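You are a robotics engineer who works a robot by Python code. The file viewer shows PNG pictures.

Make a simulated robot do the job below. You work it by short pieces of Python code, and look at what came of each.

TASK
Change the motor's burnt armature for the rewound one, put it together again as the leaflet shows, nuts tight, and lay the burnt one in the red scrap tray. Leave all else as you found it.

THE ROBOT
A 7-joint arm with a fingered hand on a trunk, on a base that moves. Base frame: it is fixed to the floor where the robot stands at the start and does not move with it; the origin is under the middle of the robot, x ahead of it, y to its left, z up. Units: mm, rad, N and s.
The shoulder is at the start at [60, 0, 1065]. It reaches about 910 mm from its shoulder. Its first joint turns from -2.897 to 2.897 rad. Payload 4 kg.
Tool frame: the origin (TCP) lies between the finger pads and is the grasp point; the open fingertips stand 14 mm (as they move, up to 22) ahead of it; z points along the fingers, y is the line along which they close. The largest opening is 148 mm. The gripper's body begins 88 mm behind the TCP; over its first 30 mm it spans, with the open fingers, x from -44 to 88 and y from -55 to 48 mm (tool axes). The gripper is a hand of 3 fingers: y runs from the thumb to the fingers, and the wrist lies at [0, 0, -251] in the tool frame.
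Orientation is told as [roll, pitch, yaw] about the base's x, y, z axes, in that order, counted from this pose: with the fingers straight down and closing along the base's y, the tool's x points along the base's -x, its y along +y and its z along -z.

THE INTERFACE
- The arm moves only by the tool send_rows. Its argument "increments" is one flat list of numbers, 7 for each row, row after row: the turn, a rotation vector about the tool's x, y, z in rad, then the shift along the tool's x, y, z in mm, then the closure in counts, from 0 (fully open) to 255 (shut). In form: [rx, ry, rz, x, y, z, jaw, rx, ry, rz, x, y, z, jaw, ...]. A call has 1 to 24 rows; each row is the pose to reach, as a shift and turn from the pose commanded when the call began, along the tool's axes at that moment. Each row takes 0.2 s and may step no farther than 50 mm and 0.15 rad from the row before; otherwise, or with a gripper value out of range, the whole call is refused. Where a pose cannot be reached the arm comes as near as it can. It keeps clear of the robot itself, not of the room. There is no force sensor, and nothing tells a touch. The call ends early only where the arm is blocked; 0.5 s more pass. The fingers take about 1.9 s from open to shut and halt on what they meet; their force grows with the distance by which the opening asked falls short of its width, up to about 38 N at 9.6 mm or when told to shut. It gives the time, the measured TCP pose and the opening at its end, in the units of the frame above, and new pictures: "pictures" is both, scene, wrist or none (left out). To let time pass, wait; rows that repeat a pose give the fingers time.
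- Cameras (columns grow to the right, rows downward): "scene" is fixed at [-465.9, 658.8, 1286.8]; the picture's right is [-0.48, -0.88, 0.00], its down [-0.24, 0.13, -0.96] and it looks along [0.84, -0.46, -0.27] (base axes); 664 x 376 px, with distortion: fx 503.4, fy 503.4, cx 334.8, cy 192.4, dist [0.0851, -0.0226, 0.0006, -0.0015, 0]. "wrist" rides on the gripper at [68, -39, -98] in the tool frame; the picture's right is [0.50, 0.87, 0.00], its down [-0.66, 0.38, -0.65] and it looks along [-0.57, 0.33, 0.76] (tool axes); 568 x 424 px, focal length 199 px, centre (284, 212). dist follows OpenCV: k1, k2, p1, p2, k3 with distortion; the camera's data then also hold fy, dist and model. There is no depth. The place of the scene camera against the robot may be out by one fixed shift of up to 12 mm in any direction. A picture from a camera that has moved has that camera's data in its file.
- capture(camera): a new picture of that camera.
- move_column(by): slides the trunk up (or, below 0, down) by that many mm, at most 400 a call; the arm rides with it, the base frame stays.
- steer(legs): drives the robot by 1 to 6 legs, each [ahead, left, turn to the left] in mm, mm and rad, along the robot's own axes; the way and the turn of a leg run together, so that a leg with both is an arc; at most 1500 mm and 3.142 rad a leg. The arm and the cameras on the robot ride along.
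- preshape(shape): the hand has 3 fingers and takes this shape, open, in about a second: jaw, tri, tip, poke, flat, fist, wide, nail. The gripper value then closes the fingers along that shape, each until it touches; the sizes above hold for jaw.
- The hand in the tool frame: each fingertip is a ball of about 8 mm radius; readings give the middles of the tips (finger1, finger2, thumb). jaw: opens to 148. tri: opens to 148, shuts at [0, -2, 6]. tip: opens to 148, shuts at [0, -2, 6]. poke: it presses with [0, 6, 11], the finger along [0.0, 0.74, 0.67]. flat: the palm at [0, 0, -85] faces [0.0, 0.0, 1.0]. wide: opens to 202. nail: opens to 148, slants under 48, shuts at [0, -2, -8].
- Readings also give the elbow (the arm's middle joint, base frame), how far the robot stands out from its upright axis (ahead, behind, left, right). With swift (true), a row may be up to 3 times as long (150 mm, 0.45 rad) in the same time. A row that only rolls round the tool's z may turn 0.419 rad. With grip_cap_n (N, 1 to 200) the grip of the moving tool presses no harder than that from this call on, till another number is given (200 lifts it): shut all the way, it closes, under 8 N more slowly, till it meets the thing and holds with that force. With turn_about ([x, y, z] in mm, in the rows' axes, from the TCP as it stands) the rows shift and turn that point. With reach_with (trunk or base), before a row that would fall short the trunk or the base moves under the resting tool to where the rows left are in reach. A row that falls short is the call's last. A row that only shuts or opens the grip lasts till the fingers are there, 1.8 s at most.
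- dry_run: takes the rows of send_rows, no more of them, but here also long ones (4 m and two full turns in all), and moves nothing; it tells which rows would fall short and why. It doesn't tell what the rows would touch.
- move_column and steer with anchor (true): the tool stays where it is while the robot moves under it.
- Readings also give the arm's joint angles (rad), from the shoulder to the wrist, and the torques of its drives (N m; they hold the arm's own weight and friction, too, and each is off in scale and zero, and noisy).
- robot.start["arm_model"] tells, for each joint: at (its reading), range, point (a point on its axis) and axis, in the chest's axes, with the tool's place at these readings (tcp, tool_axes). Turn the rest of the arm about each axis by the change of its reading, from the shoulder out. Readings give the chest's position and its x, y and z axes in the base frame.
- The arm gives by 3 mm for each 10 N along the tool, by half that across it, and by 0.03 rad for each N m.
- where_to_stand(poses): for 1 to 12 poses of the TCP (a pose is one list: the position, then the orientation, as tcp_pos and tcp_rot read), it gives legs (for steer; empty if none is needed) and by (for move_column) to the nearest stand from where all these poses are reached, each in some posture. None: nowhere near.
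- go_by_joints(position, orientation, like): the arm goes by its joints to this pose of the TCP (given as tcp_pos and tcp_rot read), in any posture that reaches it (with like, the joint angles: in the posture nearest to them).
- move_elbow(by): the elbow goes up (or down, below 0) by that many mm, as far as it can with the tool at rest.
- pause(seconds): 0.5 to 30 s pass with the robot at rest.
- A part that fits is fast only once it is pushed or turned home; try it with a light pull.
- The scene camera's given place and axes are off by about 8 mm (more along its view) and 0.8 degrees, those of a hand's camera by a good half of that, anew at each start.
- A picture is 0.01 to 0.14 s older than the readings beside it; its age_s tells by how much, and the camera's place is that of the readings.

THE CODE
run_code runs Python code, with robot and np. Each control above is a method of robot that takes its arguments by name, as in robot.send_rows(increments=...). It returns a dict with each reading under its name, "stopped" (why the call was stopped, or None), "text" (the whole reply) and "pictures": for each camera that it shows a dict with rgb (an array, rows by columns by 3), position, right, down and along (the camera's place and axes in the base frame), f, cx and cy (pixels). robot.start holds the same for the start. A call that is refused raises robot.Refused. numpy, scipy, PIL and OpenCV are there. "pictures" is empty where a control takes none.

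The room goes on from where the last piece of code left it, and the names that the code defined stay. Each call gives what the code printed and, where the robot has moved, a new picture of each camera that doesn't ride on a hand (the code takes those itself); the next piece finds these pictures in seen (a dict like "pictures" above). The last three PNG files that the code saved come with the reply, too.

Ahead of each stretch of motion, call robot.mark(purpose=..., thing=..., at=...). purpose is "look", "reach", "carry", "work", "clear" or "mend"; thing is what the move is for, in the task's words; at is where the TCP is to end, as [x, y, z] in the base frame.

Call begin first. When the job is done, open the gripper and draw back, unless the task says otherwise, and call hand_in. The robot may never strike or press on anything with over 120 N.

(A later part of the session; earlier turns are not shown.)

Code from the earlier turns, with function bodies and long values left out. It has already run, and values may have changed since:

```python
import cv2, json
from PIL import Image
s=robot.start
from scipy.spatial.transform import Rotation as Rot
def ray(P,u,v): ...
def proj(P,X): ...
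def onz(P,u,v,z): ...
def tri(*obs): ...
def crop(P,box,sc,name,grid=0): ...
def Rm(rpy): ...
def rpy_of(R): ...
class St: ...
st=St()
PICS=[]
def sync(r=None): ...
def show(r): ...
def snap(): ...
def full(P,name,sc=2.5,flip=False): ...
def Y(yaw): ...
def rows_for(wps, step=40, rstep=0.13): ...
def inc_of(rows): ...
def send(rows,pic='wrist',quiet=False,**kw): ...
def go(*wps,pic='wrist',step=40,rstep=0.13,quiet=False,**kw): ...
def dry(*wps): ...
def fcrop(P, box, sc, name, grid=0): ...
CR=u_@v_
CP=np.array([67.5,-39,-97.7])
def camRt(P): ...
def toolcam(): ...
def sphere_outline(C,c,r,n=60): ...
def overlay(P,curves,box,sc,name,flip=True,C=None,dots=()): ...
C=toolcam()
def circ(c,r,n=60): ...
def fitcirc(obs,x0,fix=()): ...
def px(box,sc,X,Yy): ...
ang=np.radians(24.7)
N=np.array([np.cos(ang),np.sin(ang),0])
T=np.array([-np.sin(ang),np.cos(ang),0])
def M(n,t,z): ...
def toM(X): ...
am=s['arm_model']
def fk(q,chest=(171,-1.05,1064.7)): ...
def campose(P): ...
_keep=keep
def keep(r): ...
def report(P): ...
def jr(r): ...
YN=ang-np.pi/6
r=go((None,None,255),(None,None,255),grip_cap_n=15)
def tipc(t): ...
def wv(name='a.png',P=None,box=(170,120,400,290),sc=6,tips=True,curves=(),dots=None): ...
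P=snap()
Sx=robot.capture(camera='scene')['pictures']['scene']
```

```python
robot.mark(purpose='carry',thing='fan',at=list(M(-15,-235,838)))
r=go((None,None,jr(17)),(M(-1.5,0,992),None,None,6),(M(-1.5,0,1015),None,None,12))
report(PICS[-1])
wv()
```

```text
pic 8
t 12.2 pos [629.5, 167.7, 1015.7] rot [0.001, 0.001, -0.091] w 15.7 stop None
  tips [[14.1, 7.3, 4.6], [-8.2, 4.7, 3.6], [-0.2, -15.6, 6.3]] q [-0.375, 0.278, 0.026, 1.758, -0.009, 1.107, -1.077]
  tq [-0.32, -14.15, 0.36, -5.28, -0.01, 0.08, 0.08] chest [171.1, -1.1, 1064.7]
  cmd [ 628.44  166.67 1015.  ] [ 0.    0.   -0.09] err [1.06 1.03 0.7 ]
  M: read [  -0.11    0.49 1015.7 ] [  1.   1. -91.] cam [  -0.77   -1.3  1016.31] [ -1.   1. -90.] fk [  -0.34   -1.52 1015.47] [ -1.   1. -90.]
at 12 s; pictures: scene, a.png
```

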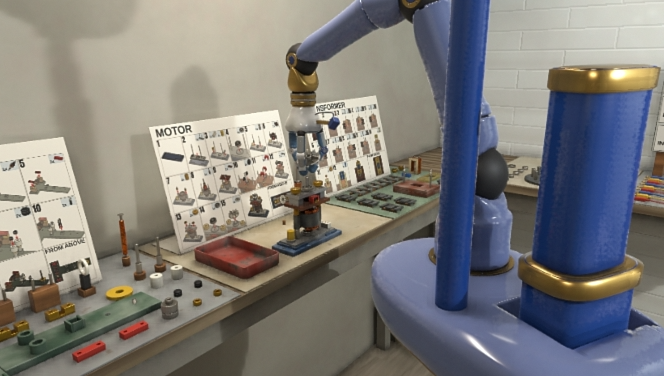

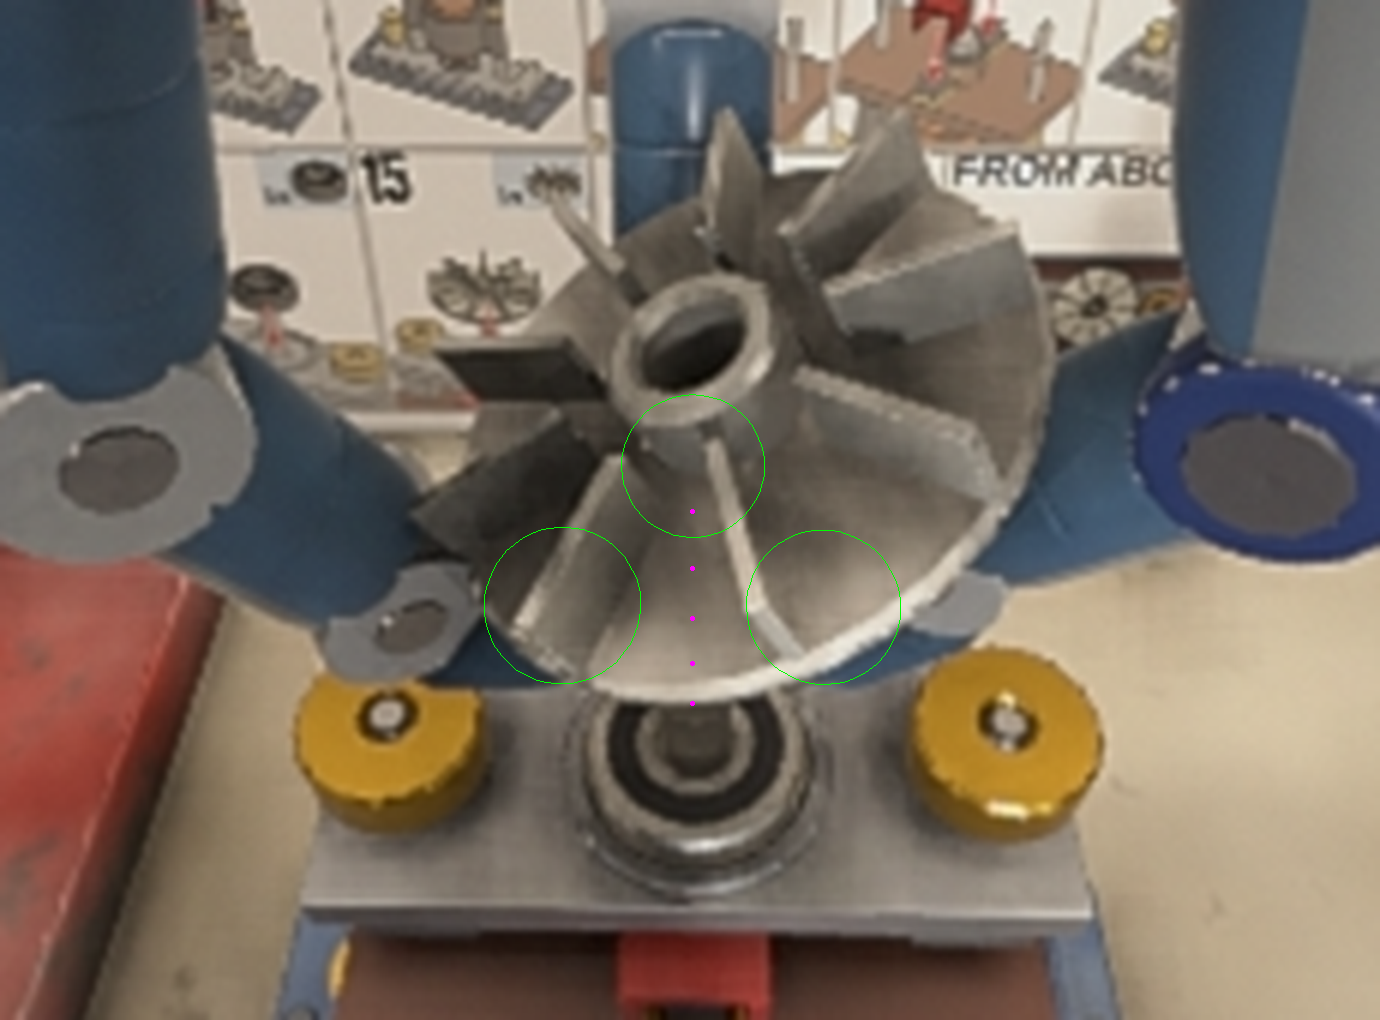

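```python
def gray(P): return cv2.cvtColor(P['rgb'],cv2.COLOR_RGB2GRAY).astype(np.float32)
def Kof(): return np.array([[198.8,0,284.],[0,198.8,212.],[0,0,1]])
def ortho(P,O,e1,e2,n1,n2,res):
    # sample plane O+e1*i*res+e2*j*res
    ii,jj=np.meshgrid(np.arange(n1)*res,np.arange(n2)*res)
    X=O+ii[...,None]*e1+jj[...,None]*e2
    uv=proj(P,X.reshape(-1,3)).reshape(n2,n1,2).astype(np.float32)
    return cv2.remap(P['rgb'],uv[...,0],uv[...,1],cv2.INTER_CUBIC)
ims=[ortho(PICS[i],M(320,300,820),-T,-N,620,420,1.0) for i in (2,4,7,8)]
Image.fromarray(np.vstack([np.hstack(ims[:2]),np.hstack(ims[2:])])).save('a.png')
fcrop(PICS[2],(130,10,400,200),5,'b.png',10);fcrop(PICS[4],(50,40,320,230),5,'c.png',10)
```

```text
at 12 s; pictures: a.png, b.png, c.png
```

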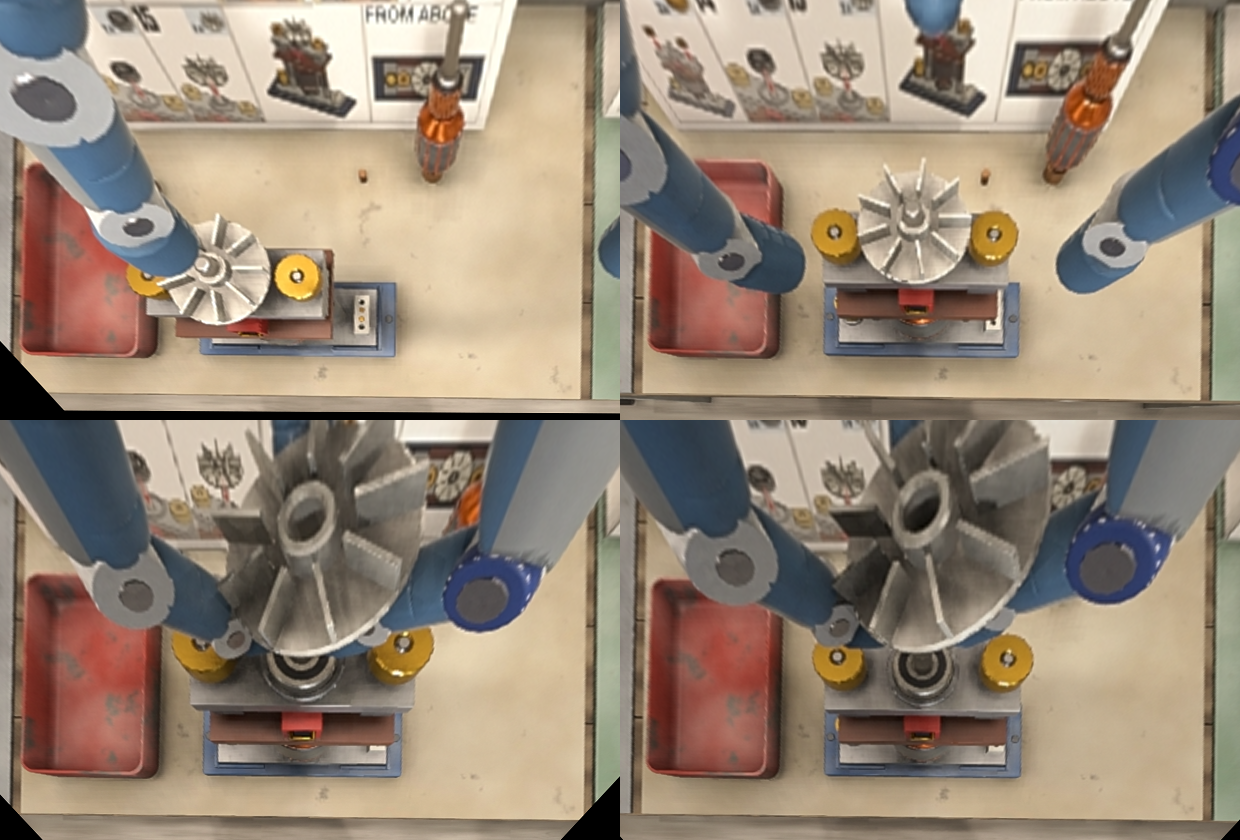

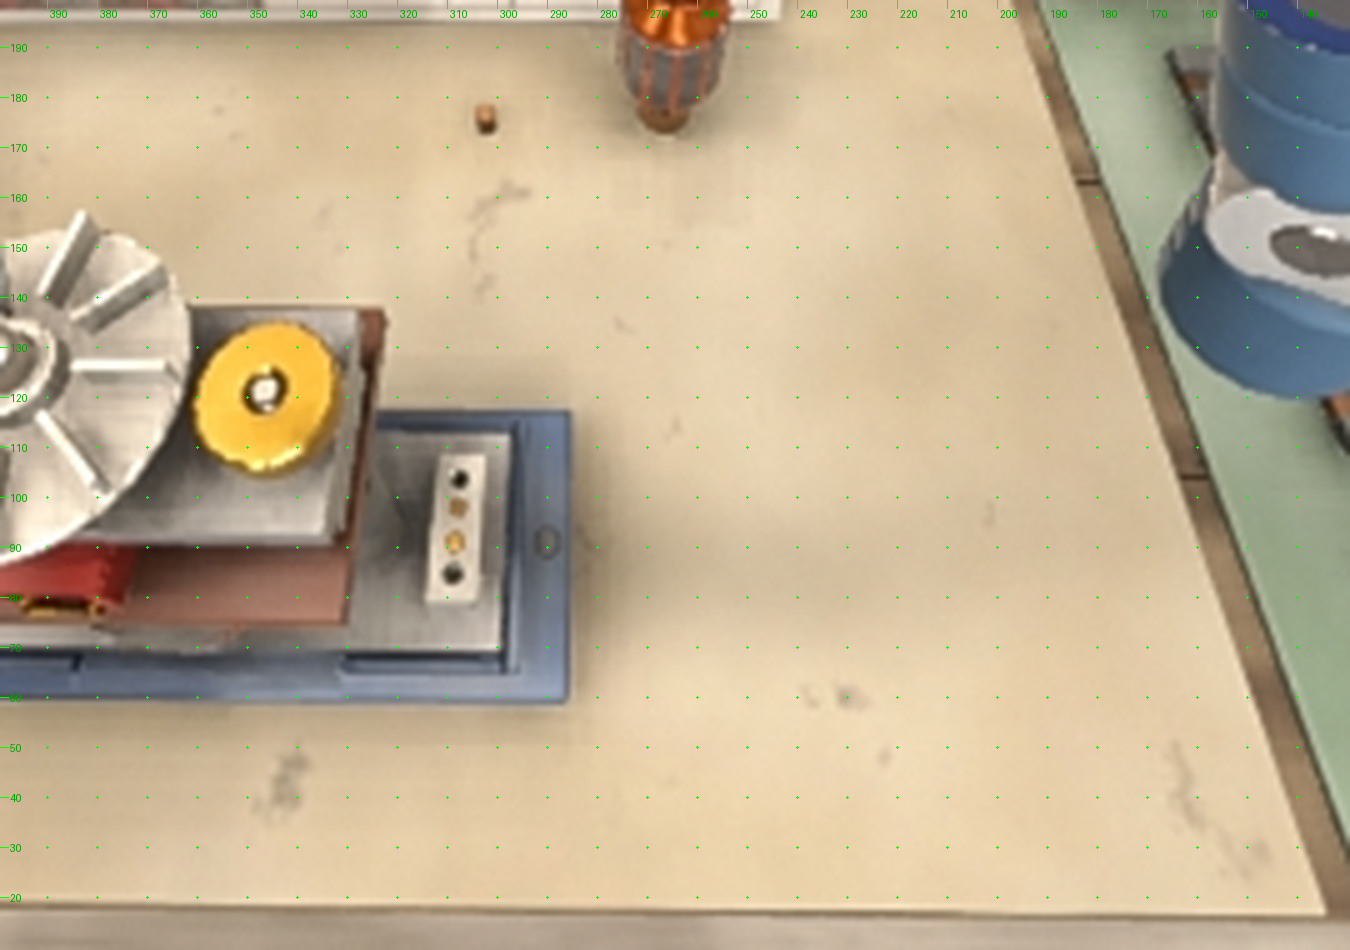

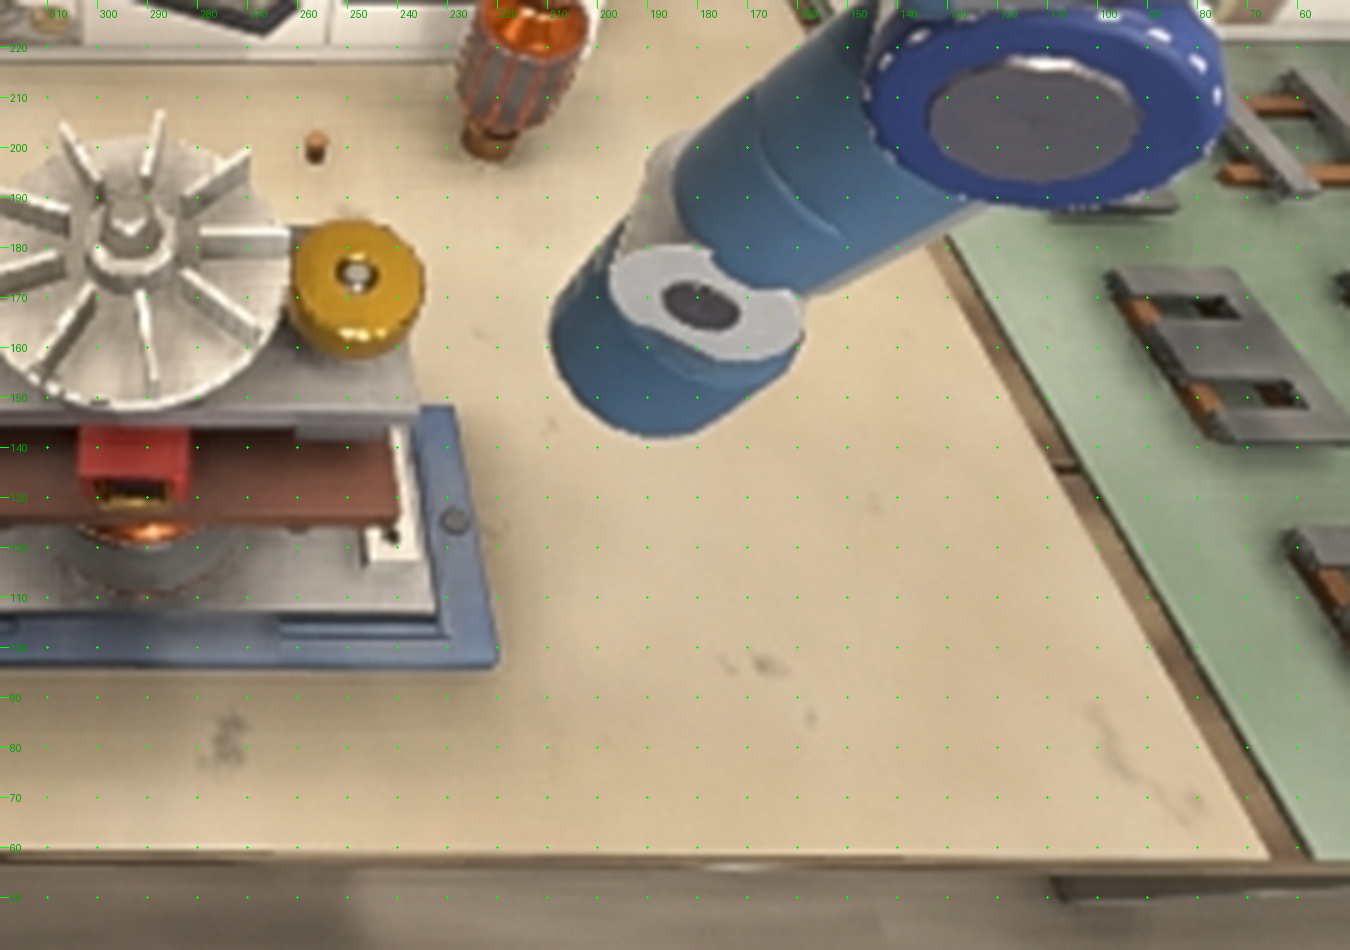

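```python
src=r'''
import numpy as np, cv2
from scipy.optimize import least_squares
from scipy.sparse import lil_matrix
def G(P):
    if 'g' not in P: P['g']=cv2.cvtColor(P['rgb'],cv2.COLOR_RGB2GRAY).astype(np.float32)
    return P['g']
def Cam(P): return P.get('cam',P)
def patch(P,X,e1,e2,n,res):
    a=(np.arange(n)-(n-1)/2)*res;ii,jj=np.meshgrid(a,a)
    Q=X+ii[...,None]*e1+jj[...,None]*e2
    c=Cam(P)
    if (X-c['position'])@c['along']<30: return None
    uv=proj(c,Q.reshape(-1,3)).reshape(n,n,2).astype(np.float32)
    if uv[...,0].min()<2 or uv[...,1].min()<2 or uv[...,0].max()>565 or uv[...,1].max()>421: return None
    return cv2.remap(G(P),uv[...,0],uv[...,1],cv2.INTER_CUBIC)
def track(L,P,srch=10):
    ref=PICS[L['ref']];X=onplane(Cam(ref),L['uv'],L['X'],L['nrm']);e1,e2=L['e'];res=L['res'];n=L['n']
    a=patch(ref,X,e1,e2,n,res);b=patch(P,X,e1,e2,n+2*srch,res)
    if a is None or b is None: return None
    hp=lambda im:cv2.GaussianBlur(im,(0,0),1.2)
    m=cv2.matchTemplate(hp(b),hp(a),cv2.TM_CCOEFF_NORMED);j,i=np.unravel_index(m.argmax(),m.shape)
    if m[j,i]<0.85 or min(i,j)==0 or max(i,j)==2*srch: return None
    ratio=b[j:j+n,i:i+n].std()/a.std()
    if ratio>2 or ratio<0.5: return None
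    z=m[j-1:j+2,i-1:i+2];gx=(z[1,2]-z[1,0])/2;gy=(z[2,1]-z[0,1])/2
    H=np.array([[z[1,2]-2*z[1,1]+z[1,0],(z[2,2]+z[0,0]-z[0,2]-z[2,0])/4],[0,z[2,1]-2*z[1,1]+z[0,1]]]);H[1,0]=H[0,1]
    ev=np.linalg.eigvalsh(-H)
    if ev[0]<0.1*ev[1] or ev[0]<=0: return None
    d=-np.linalg.solve(H,[gx,gy])
    return proj(Cam(P),X+(i+d[0]-srch)*res*e1+(j+d[1]-srch)*res*e2)
def onplane(c,uv,X,nrm):
    o,d=ray(c,*uv);return o+d*((X-o)@nrm)/(d@nrm)
def mkcam(p,R,mnt):
    Rc=R@Rot.from_rotvec(mnt[3:6]).as_matrix()@CR
    return dict(position=p+R@(CP+mnt[:3]),right=Rc[:,0],down=Rc[:,1],along=Rc[:,2],f=198.8,cx=284.+mnt[6],cy=212.+mnt[7])
'''
exec(src)
# leaflet plane
P2,P4=PICS[2],PICS[4]
ims=[]
for ang_ in (15,20,25):
    up=np.array([0,0,1.])*np.cos(np.radians(ang_))+N*np.sin(np.radians(ang_))
    ims.append(np.hstack([ortho(PICS[i],M(188,260,820)+up*330,-T,-up,470,340,1.0) for i in (2,4,1)]))
Image.fromarray(np.vstack(ims)).save('a.png')
```

```text
at 12 s; pictures: a.png
```

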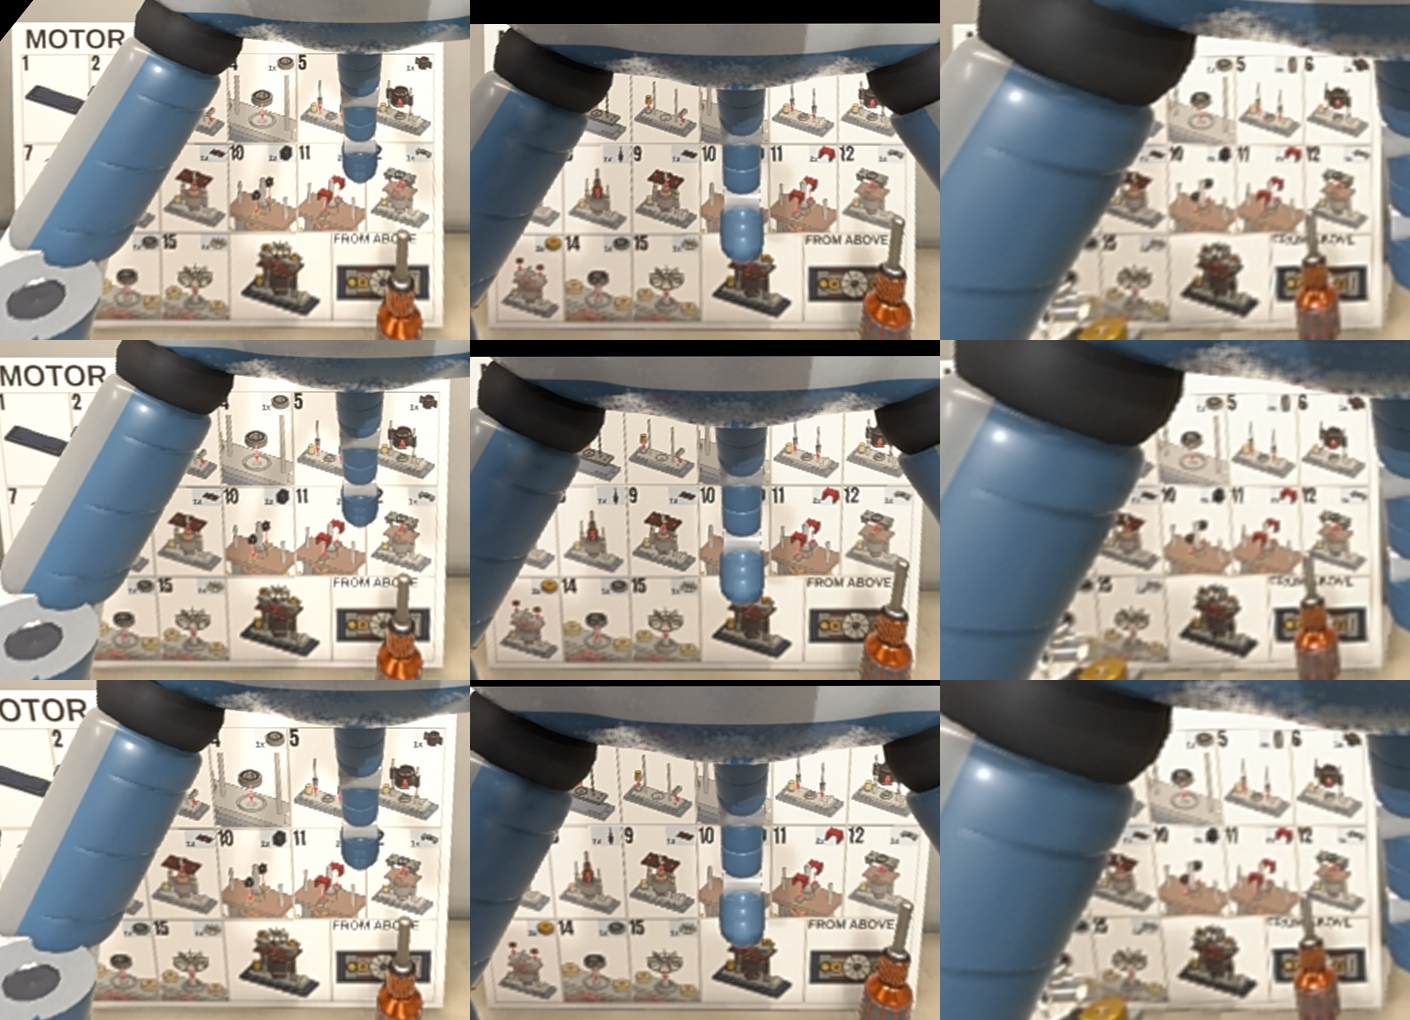

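```python
UP=np.array([0,0,1.])*np.cos(np.radians(15))+N*np.sin(np.radians(15));ZZ=np.array([0,0,1.])
LM=[]
def addL(ref,X,kind,n=25,res=None,name='',uv=None):
    e=(T,UP) if kind=='leaf' else (T,N);nrm=np.cross(*e)
    c=Cam(PICS[ref])
    if uv is None: uv=proj(c,X)
    else: X=onplane(c,uv,X,nrm)
    if res is None: res=np.linalg.norm(X-c['position'])/198.8*0.55
    LM.append(dict(ref=ref,uv=np.array(uv),X=np.array(X,float),e=e,nrm=nrm,n=n,res=res,kind=kind,name=name,obs={ref:np.array(uv)}))
LO=M(188,260,820)+UP*330
for x,y in [(103,243),(171,243),(80,242),(150,242),(217,243),(128,275),(194,276),(169,153),(238,153),(307,153),(375,153),(357,155),(218,157),(428,157),(350,240),(350,283),(62,285),(125,190),(195,190),(335,195),(400,185),(195,115),(335,115),(400,105)]: addL(4,LO-T*x-UP*y,'leaf')
for x,y in [(40,40),(90,40),(28,63),(96,63),(303,63),(285,63),(260,98),(262,190),(275,265),(300,300),(428,64),(438,320)]: addL(2,LO-T*x-UP*y,'leaf')
MO=M(320,300,820)
for x,y in [(321,373),(469,356),(561,378),(586,198),(586,290),(581,398),(365,210),(455,355)]: addL(2,MO-T*x-N*y,'mat',n=21)
for x,y in [(17,297),(20,393),(186,308)]: addL(4,MO-T*x-N*y,'mat',n=21)
for uv,z,nm in [((290.3,91.2),832,'screwR'),((286,59.5),832,'blueFR'),((286,117),832,'blueBR'),((299.8,69.6),841,'baseFR'),((309,84.6),854,'hole1'),((427.5,61),832,'blueFL'),((416.7,70.6),841,'baseFL'),((302.3,176.3),828,'peg')]: addL(2,M(0,0,z),'obj',n=15,name=nm,uv=uv)
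for uv,z,nm in [((350.6,126),832,'screwL'),((316,103),834,'notchL'),((263.5,102.5),834,'notchR')]: addL(4,M(0,0,z),'obj',n=15,name=nm,uv=uv)
MNT=np.zeros(8)
def initpose(P):
    if 'q' not in P: P['q']=st.last['joint angles'];P['chest']=st.last['chest position']
    if 'bp' not in P:
        P['bp'],P['bR']=campose(P)
    P['cam']=mkcam(P['bp'],P['bR'],MNT)
def trackpic(i,srch=10):
    P=PICS[i];initpose(P);k=0
    for L in LM:
        if L['ref']==i: k+=1;continue
        if L.get('until',1e9)<i or L.get('since',-1)>i: continue
        uv=track(L,P,srch)
        if uv is None: L['obs'].pop(i,None)
        else: L['obs'][i]=uv;k+=1
    return k
USE=[0,1,2,4,5,7,8]
for i in USE: initpose(PICS[i])
print([trackpic(i) for i in USE])
def BA(use,verbose=True):
    global MNT
    Ls=[L for L in LM if sum(i in use for i in L['obs'])>=2 or L['kind']=='man']
    idx={i:k for k,i in enumerate(use)};nP=len(use);nL=len(Ls)
    O=[(idx[i],j,*uv) for j,L in enumerate(Ls) for i,uv in L['obs'].items() if i in idx];O=np.array(O);oi=O[:,0].astype(int);oj=O[:,1].astype(int)
    cp=[campose(PICS[i]) for i in use];cpp=np.array([c[0] for c in cp]);cpR=Rot.from_matrix([c[1] for c in cp])
    tpp=np.array([PICS[i]['tp'] for i in use]);tpR=Rot.from_matrix([PICS[i]['tR'] for i in use])
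    X0=np.array([L['X'] for L in Ls]);ismat=np.array([L['kind']=='mat' for L in Ls])
    x0=np.r_[MNT,np.c_[[PICS[i]['bp'] for i in use],(Rot.from_matrix([PICS[i]['bR'] for i in use])*cpR.inv()).as_rotvec()].ravel(),X0.ravel()]
    def unpack(x):
        m=x[:8];pp=x[8:8+6*nP].reshape(nP,6);return m,pp[:,:3],Rot.from_rotvec(pp[:,3:])*cpR,pp[:,3:],x[8+6*nP:].reshape(nL,3)
    def rep(x):
        m,p,R,rv,X=unpack(x);Rm_=R.as_matrix();Rc=Rm_@Rot.from_rotvec(m[3:6]).as_matrix()@CR;pc=p+Rm_@(CP+m[:3])
        d=np.einsum('nij,ni->nj',Rc[oi],X[oj]-pc[oi]);return d[:,:2]/d[:,2:]*198.8+[284+m[6],212+m[7]]-O[:,2:]
    def res(x):
        m,p,R,rv,X=unpack(x);e=rep(x)/0.25;nr=np.linalg.norm(e,axis=1,keepdims=True)+1e-9
        e=e*np.sqrt(4*np.log1p(nr**2/4))/nr
        return np.r_[e.ravel(),((p-cpp)/0.7).ravel(),(rv/0.0012).ravel(),((p-tpp)/1.0).ravel(),((R*tpR.inv()).as_rotvec()/0.002).ravel(),m[:3]/2.5,m[3:6]/0.006,(m[6:]+0.25)/0.3,((X-X0)/30).ravel(),(X[ismat,2]-X[ismat,2].mean())/0.7]
    o=least_squares(res,x0,x_scale='jac',max_nfev=30)
    m,p,R,rv,X=unpack(o.x);MNT=m.copy()
    for k,i in enumerate(use): PICS[i]['bp']=p[k].copy();PICS[i]['bR']=R[k].as_matrix();initpose(PICS[i])
    for j,L in enumerate(Ls): L['X']=X[j].copy();L['ok']=True
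    e=np.linalg.norm(rep(o.x),axis=1)
    cov=np.linalg.inv(o.jac.T@o.jac)
    if verbose:
        print('mnt',m[:3],m[3:6]*1000,m[6:],'sd',np.sqrt(np.diag(cov))[:3],np.sqrt(np.diag(cov))[3:6]*1000,'med',np.median(e).round(2),'n',len(e),'mat z',X[ismat,2].mean().round(1))
        for k,i in enumerate(use): print(i,(oi==k).sum(),np.median(e[oi==k]).round(2) if (oi==k).any() else None,toM(p[k]),(rpy_of(R[k].as_matrix())*1000).round(1),'cam-',toM(cpp[k])-toM(p[k]),'read-',toM(tpp[k])-toM(p[k]),'fk-',toM(fk(PICS[i]['q'],PICS[i]['chest'])[0])-toM(p[k]))
BA(USE,False);print([trackpic(i) for i in USE]);BA(USE)
for L in LM:
    if L['kind']!='leaf':print(L['kind'],L['name'],toM(L['X']),list(L['obs']))
```

```text
[22, 29, 42, 39, 27, 18, 21]
[23, 29, 42, 39, 27, 19, 21]
mnt [-0.4  -0.08  0.27] [-1.16 -2.44  1.17] [-0.21 -0.3 ] sd [2.2  2.2  2.21] [2.12 2.81 1.96] med 0.08 n 184 mat z 823.2
0 23 0.1 [-381.49 -186.68 1112.63] [ 0.4 -0.3  0.8] cam- [ 0.23  0.51 -0.13] read- [ 0.14 -0.37  0.07] fk- [-0.03 -1.44  0.87]
1 29 0.08 [-227.97 -257.48 1112.99] [-0.6 -0.8 -1. ] cam- [-0.77 -0.87  0.16] read- [ 0.51  1.06 -0.29] fk- [-1.09 -1.21 -0.59]
2 31 0.05 [  21.71  -97.83 1061.54] [  0.    3.  -97.6] cam- [1.2  0.12 0.27] read- [-0.25  0.9   0.26] fk- [ 0.77 -1.44 -0.53]
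4 34 0.09 [ -16.34   -8.84 1034.56] [ -0.6  -1.3 -98.4] cam- [-0.33  0.2  -1.  ] read- [-0.38  0.02  0.44] fk- [ 0.41 -0.76 -0.14]
5 27 0.09 [  2.14   0.21 997.68] [ -1.8   0.4 -89.6] cam- [-0.07 -0.45  0.75] read- [ 0.51  0.99 -1.18] fk- [ 0.5  -1.21  0.  ]
7 19 0.08 [  1.29  -0.1  980.69] [ -0.5  -0.8 -89. ] cam- [-0.36 -0.33  0.65] read- [ 0.54  0.25 -0.69] fk- [-1.62 -1.42 34.77]
8 21 0.08 [  -0.26   -0.33 1016.11] [ -0.8   0.2 -89.9] cam- [-0.52 -0.97  0.2 ] read- [ 0.15  0.82 -0.41] fk- [-0.08 -1.19 -0.64]
mat  [-52.67 -21.78 823.07] [2, 0, 1, 4, 5, 7, 8]
mat  [ -36.06 -168.4   823.19] [2, 4, 5, 7, 8]
mat  [ -57.82 -259.2   823.36] [2, 0, 1, 4, 5, 8]
mat  [ 122. -286.  820.] [2]
mat  [  30. -286.  820.] [2]
mat  [ -78. -281.  820.] [2]
mat  [108.96 -65.45 823.27] [2, 0, 1]
mat  [ -35. -155.  820.] [2]
mat  [ 23. 283. 820.] [4]
mat  [-73. 280. 820.] [4]
mat  [ 13.68 112.69 823.11] [4, 5, 7, 8]
obj screwR [ -0.39 -88.39 832.  ] [2]
obj blueFR [-36.16 -94.71 828.57] [2, 4, 5, 7, 8]
obj blueBR [ 34.27 -94.51 832.08] [2, 0, 1, 4, 5, 7]
obj baseFR [-26.35 -76.8  843.82] [2, 1, 4, 5, 7, 8]
obj hole1 [-11.76 -65.24 857.89] [2, 1]
obj blueFL [-34.03  92.28 827.44] [2, 4, 5, 7, 8, 0]
obj baseFL [-24.4   76.93 841.  ] [2]
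obj peg [142.61 -62.75 827.5 ] [2, 1, 4, 5]
obj screwL [  0.53  85.93 837.88] [4, 5, 8, 7]
obj notchL [-30.48  33.95 834.  ] [4]
obj notchR [-31.51 -36.39 834.  ] [4]
at 12 s; pictures: none, as the robot has not moved
```

```python
ZT=823.2
def spline(pts,step=35,end=0.35):
    # smooth path through/near pts (corner-cut), slow at both ends
    pts=[np.array(p,float) for p in pts]
    for _ in range(3):
        q=[pts[0]]
        for k,(a,b) in enumerate(zip(pts[:-1],pts[1:])):
            L=np.linalg.norm(b-a);c=min(0.25,18/max(L,1e-6))
            if k>0:q.append(a+(b-a)*c)
            if k<len(pts)-2:q.append(b-(b-a)*c)
        q.append(pts[-1]);pts=q
    pts=np.array(pts);sl=np.r_[0,np.cumsum(np.linalg.norm(np.diff(pts,axis=0),axis=1))]
    return pts,sl
def path(pts,R=None,jaw=None,step=42,v0=12,v1=10,acc=12,rwin=(0.1,0.9),jwin=(0.1,0.9)):
    P_,sl=spline([st.p]+list(pts));L=sl[-1]
    R=st.R if R is None else R;jaw=st.jaw if jaw is None else jaw
    rv=Rot.from_matrix(st.R.T@R).as_rotvec();a=np.linalg.norm(rv)
    vmax=step if a<1e-6 else min(step,0.135/a*L*(rwin[1]-rwin[0]))
    ss=np.linspace(0,L,400);v=np.minimum(vmax,np.minimum(np.sqrt(v0**2+2*acc*ss),np.sqrt(v1**2+2*acc*(L-ss))))
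    tt=np.r_[0,np.cumsum(np.diff(ss)/((v[1:]+v[:-1])/2))];n=max(1,int(np.ceil(tt[-1])))
    rows=[]
    for i in range(1,n+1):
        x=np.interp(tt[-1]*i/n,tt,ss);f=x/L
        p=np.array([np.interp(x,sl,P_[:,k]) for k in range(3)])
        fr=np.clip((f-rwin[0])/(rwin[1]-rwin[0]),0,1);fj=np.clip((f-jwin[0])/(jwin[1]-jwin[0]),0,1)
        rows.append((p,st.R@Rot.from_rotvec(rv*fr).as_matrix(),st.jaw+(jaw-st.jaw)*fj))
    return rows
FAN=(-15,-235)
r=send(path([M(-5,-130,1015),M(FAN[0],FAN[1],930),M(*FAN,840)],step=35,acc=8))
report(PICS[-1]);wv()
```

```text
pic 9
t 15.1 pos [714.7, -50.2, 842.0] rot [0.001, 0.001, -0.091] w 17.4 stop None
  tips [[15.2, 7.8, 5.4], [-13.9, 8.2, 6.0], [-0.2, -15.6, 6.3]] q [0.035, 0.682, -0.093, 1.709, 0.084, 0.754, -1.649]
  tq [-0.47, -18.51, -0.3, -4.25, -0.02, -0.04, 0.05] chest [171.0, -1.1, 1064.5]
  cmd [714.37 -52.47 840.  ] [ 0.    0.   -0.09] err [0.33 2.27 2.  ]
  M: read [ -13.75 -233.08  842.  ] [  1.   1. -91.] cam [ -12.88 -234.24  842.21] [  1.   1. -90.] fk [ -13.18 -235.37  841.71] [ -1.  -1. -90.]
at 15 s; pictures: scene, a.png
```

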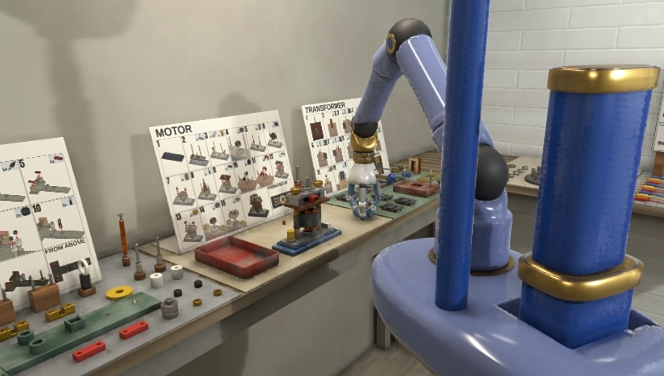

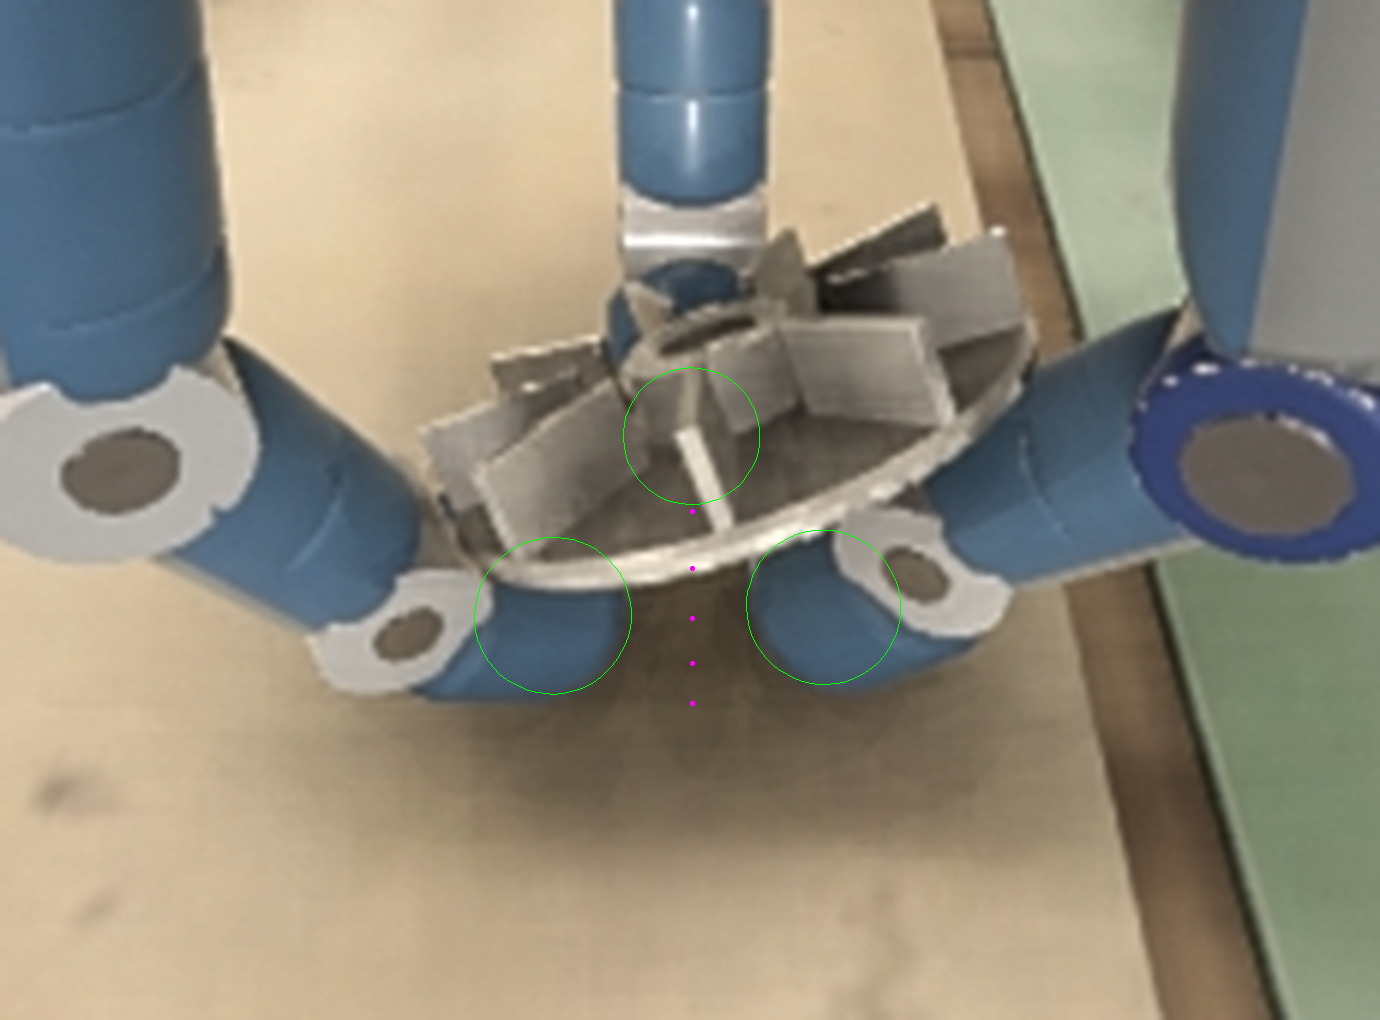

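```python
r=go((M(*FAN,837),None,None),*[(None,None,jr(x)) for x in (20,23,26,29,32,35,38,42,46)])
report(PICS[-1]);wv()
```

```text
pic 10
t 19.2 pos [715.4, -51.3, 840.2] rot [0.0, -0.001, -0.089] w 75.8 stop None
  tips [[39.0, 23.1, 4.0], [-39.9, 23.1, 4.1], [0.2, -46.1, 5.1]] q [0.038, 0.688, -0.091, 1.71, 0.084, 0.747, -1.651]
  tq [-0.06, -17.98, -0.24, -4.15, -0.03, 0.14, 0.01] chest [171.0, -1.1, 1064.5]
  cmd [714.37 -52.47 837.  ] [ 0.    0.   -0.09] err [1.03 1.17 3.2 ]
  M: read [ -13.58 -234.37  840.2 ] [ -0.  -1. -89.] cam [ -14.   -234.57  839.44] [ -1.  -1. -88.] fk [ -13.57 -235.88  838.5 ] [ -1.  -0. -90.]
at 19 s; pictures: scene, a.png
```

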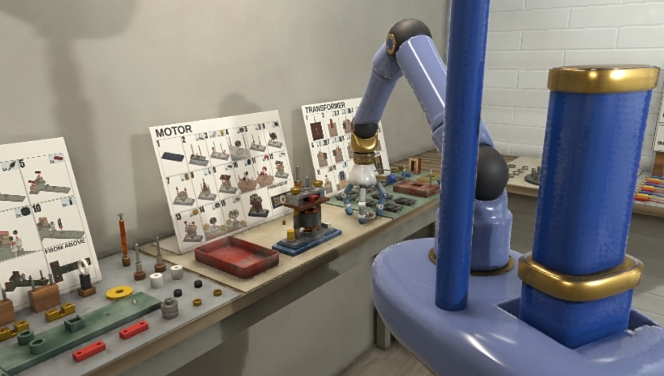

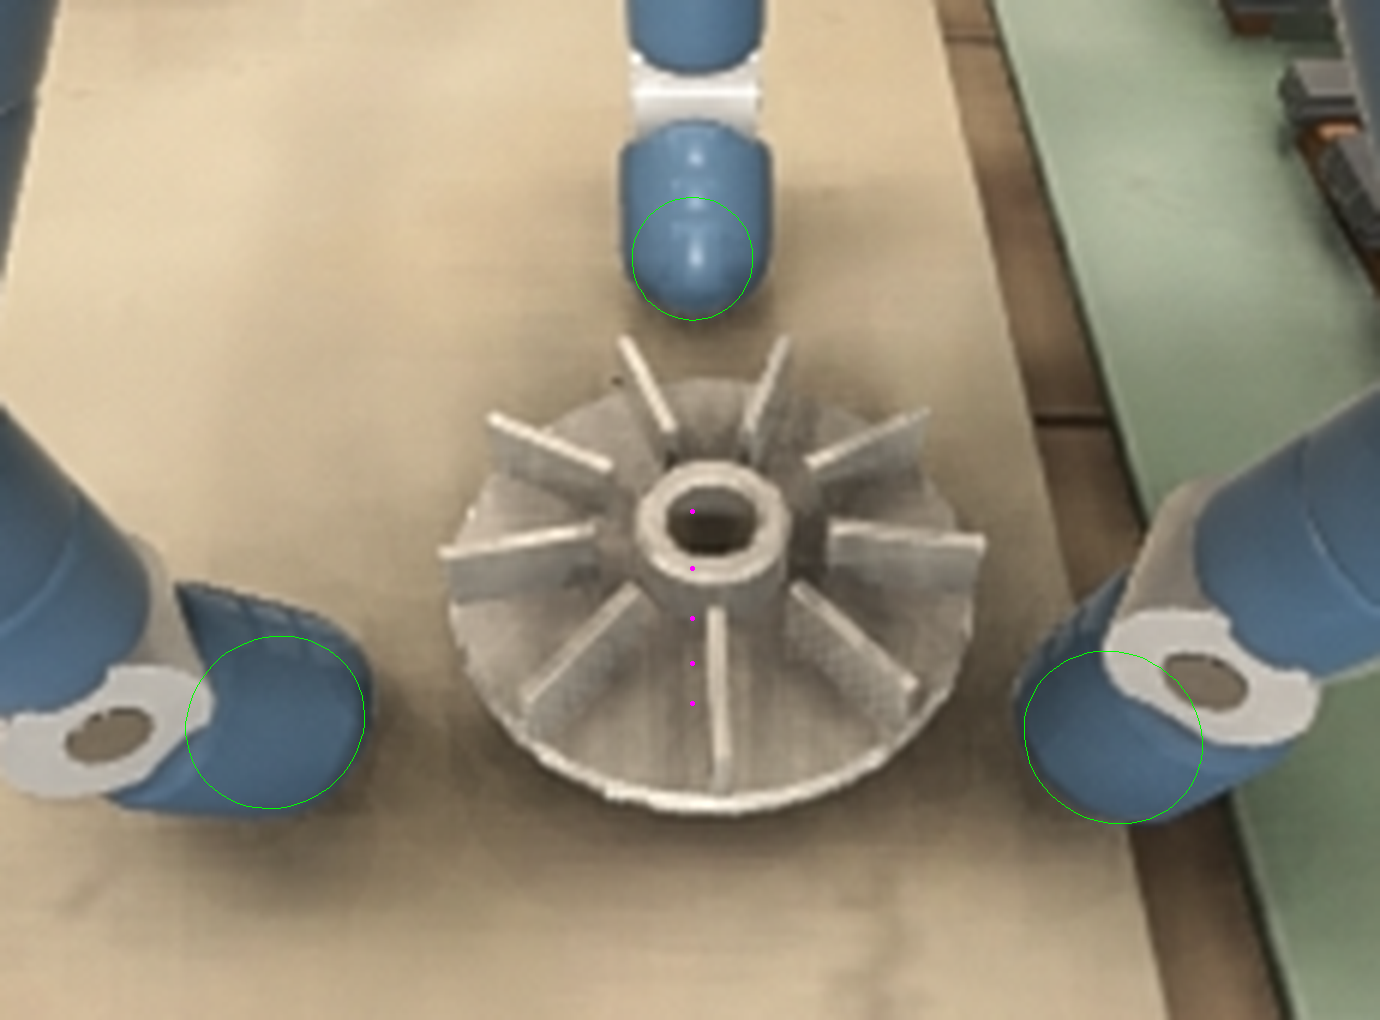

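```python
b6=(170,120,400,290)
def finger_pt(uv,az,off):
    d=np.array([np.cos(az),np.sin(az),0]);nn=np.array([-d[1],d[0],0]);nn=nn*np.sign(nn@CP)
    X=onplane(C,uv,nn*off,nn);return round(X@d,1),round(X[2],1)
for nm,uv,off in [('r16 mid',px(b6,6,120,470),10),('r16 dist',px(b6,6,408,633),9),('r46 dist',px(b6,6,108,735),9),('r82 mid',(567.5-303/2.5,423.5-544/2.5),10),('r82 dist',(567.5-344/2.5,423.5-684/2.5),9),('r59 mid',(567.5-301/2.5,423.5-543/2.5),10),('r59 dist',(567.5-413/2.5,423.5-658/2.5),9)]:
    print(nm,finger_pt(uv,np.radians(30),off))
bb=(225,115,345,195)
fcrop(PICS[7],bb,12,'a.png',10);fcrop(PICS[8],bb,12,'b.png',10)
crop(seen['scene'],(280,160,335,215),18,'c.png',5)
```

```text
r16 mid (np.float64(45.4), np.float64(-43.4))
r16 dist (np.float64(32.4), np.float64(-14.0))
r46 dist (np.float64(55.1), np.float64(-17.9))
r82 mid (np.float64(62.6), np.float64(-50.9))
r82 dist (np.float64(73.2), np.float64(-20.5))
r59 mid (np.float64(62.6), np.float64(-51.1))
r59 dist (np.float64(63.2), np.float64(-19.5))
at 19 s; pictures: a.png, b.png, c.png
```

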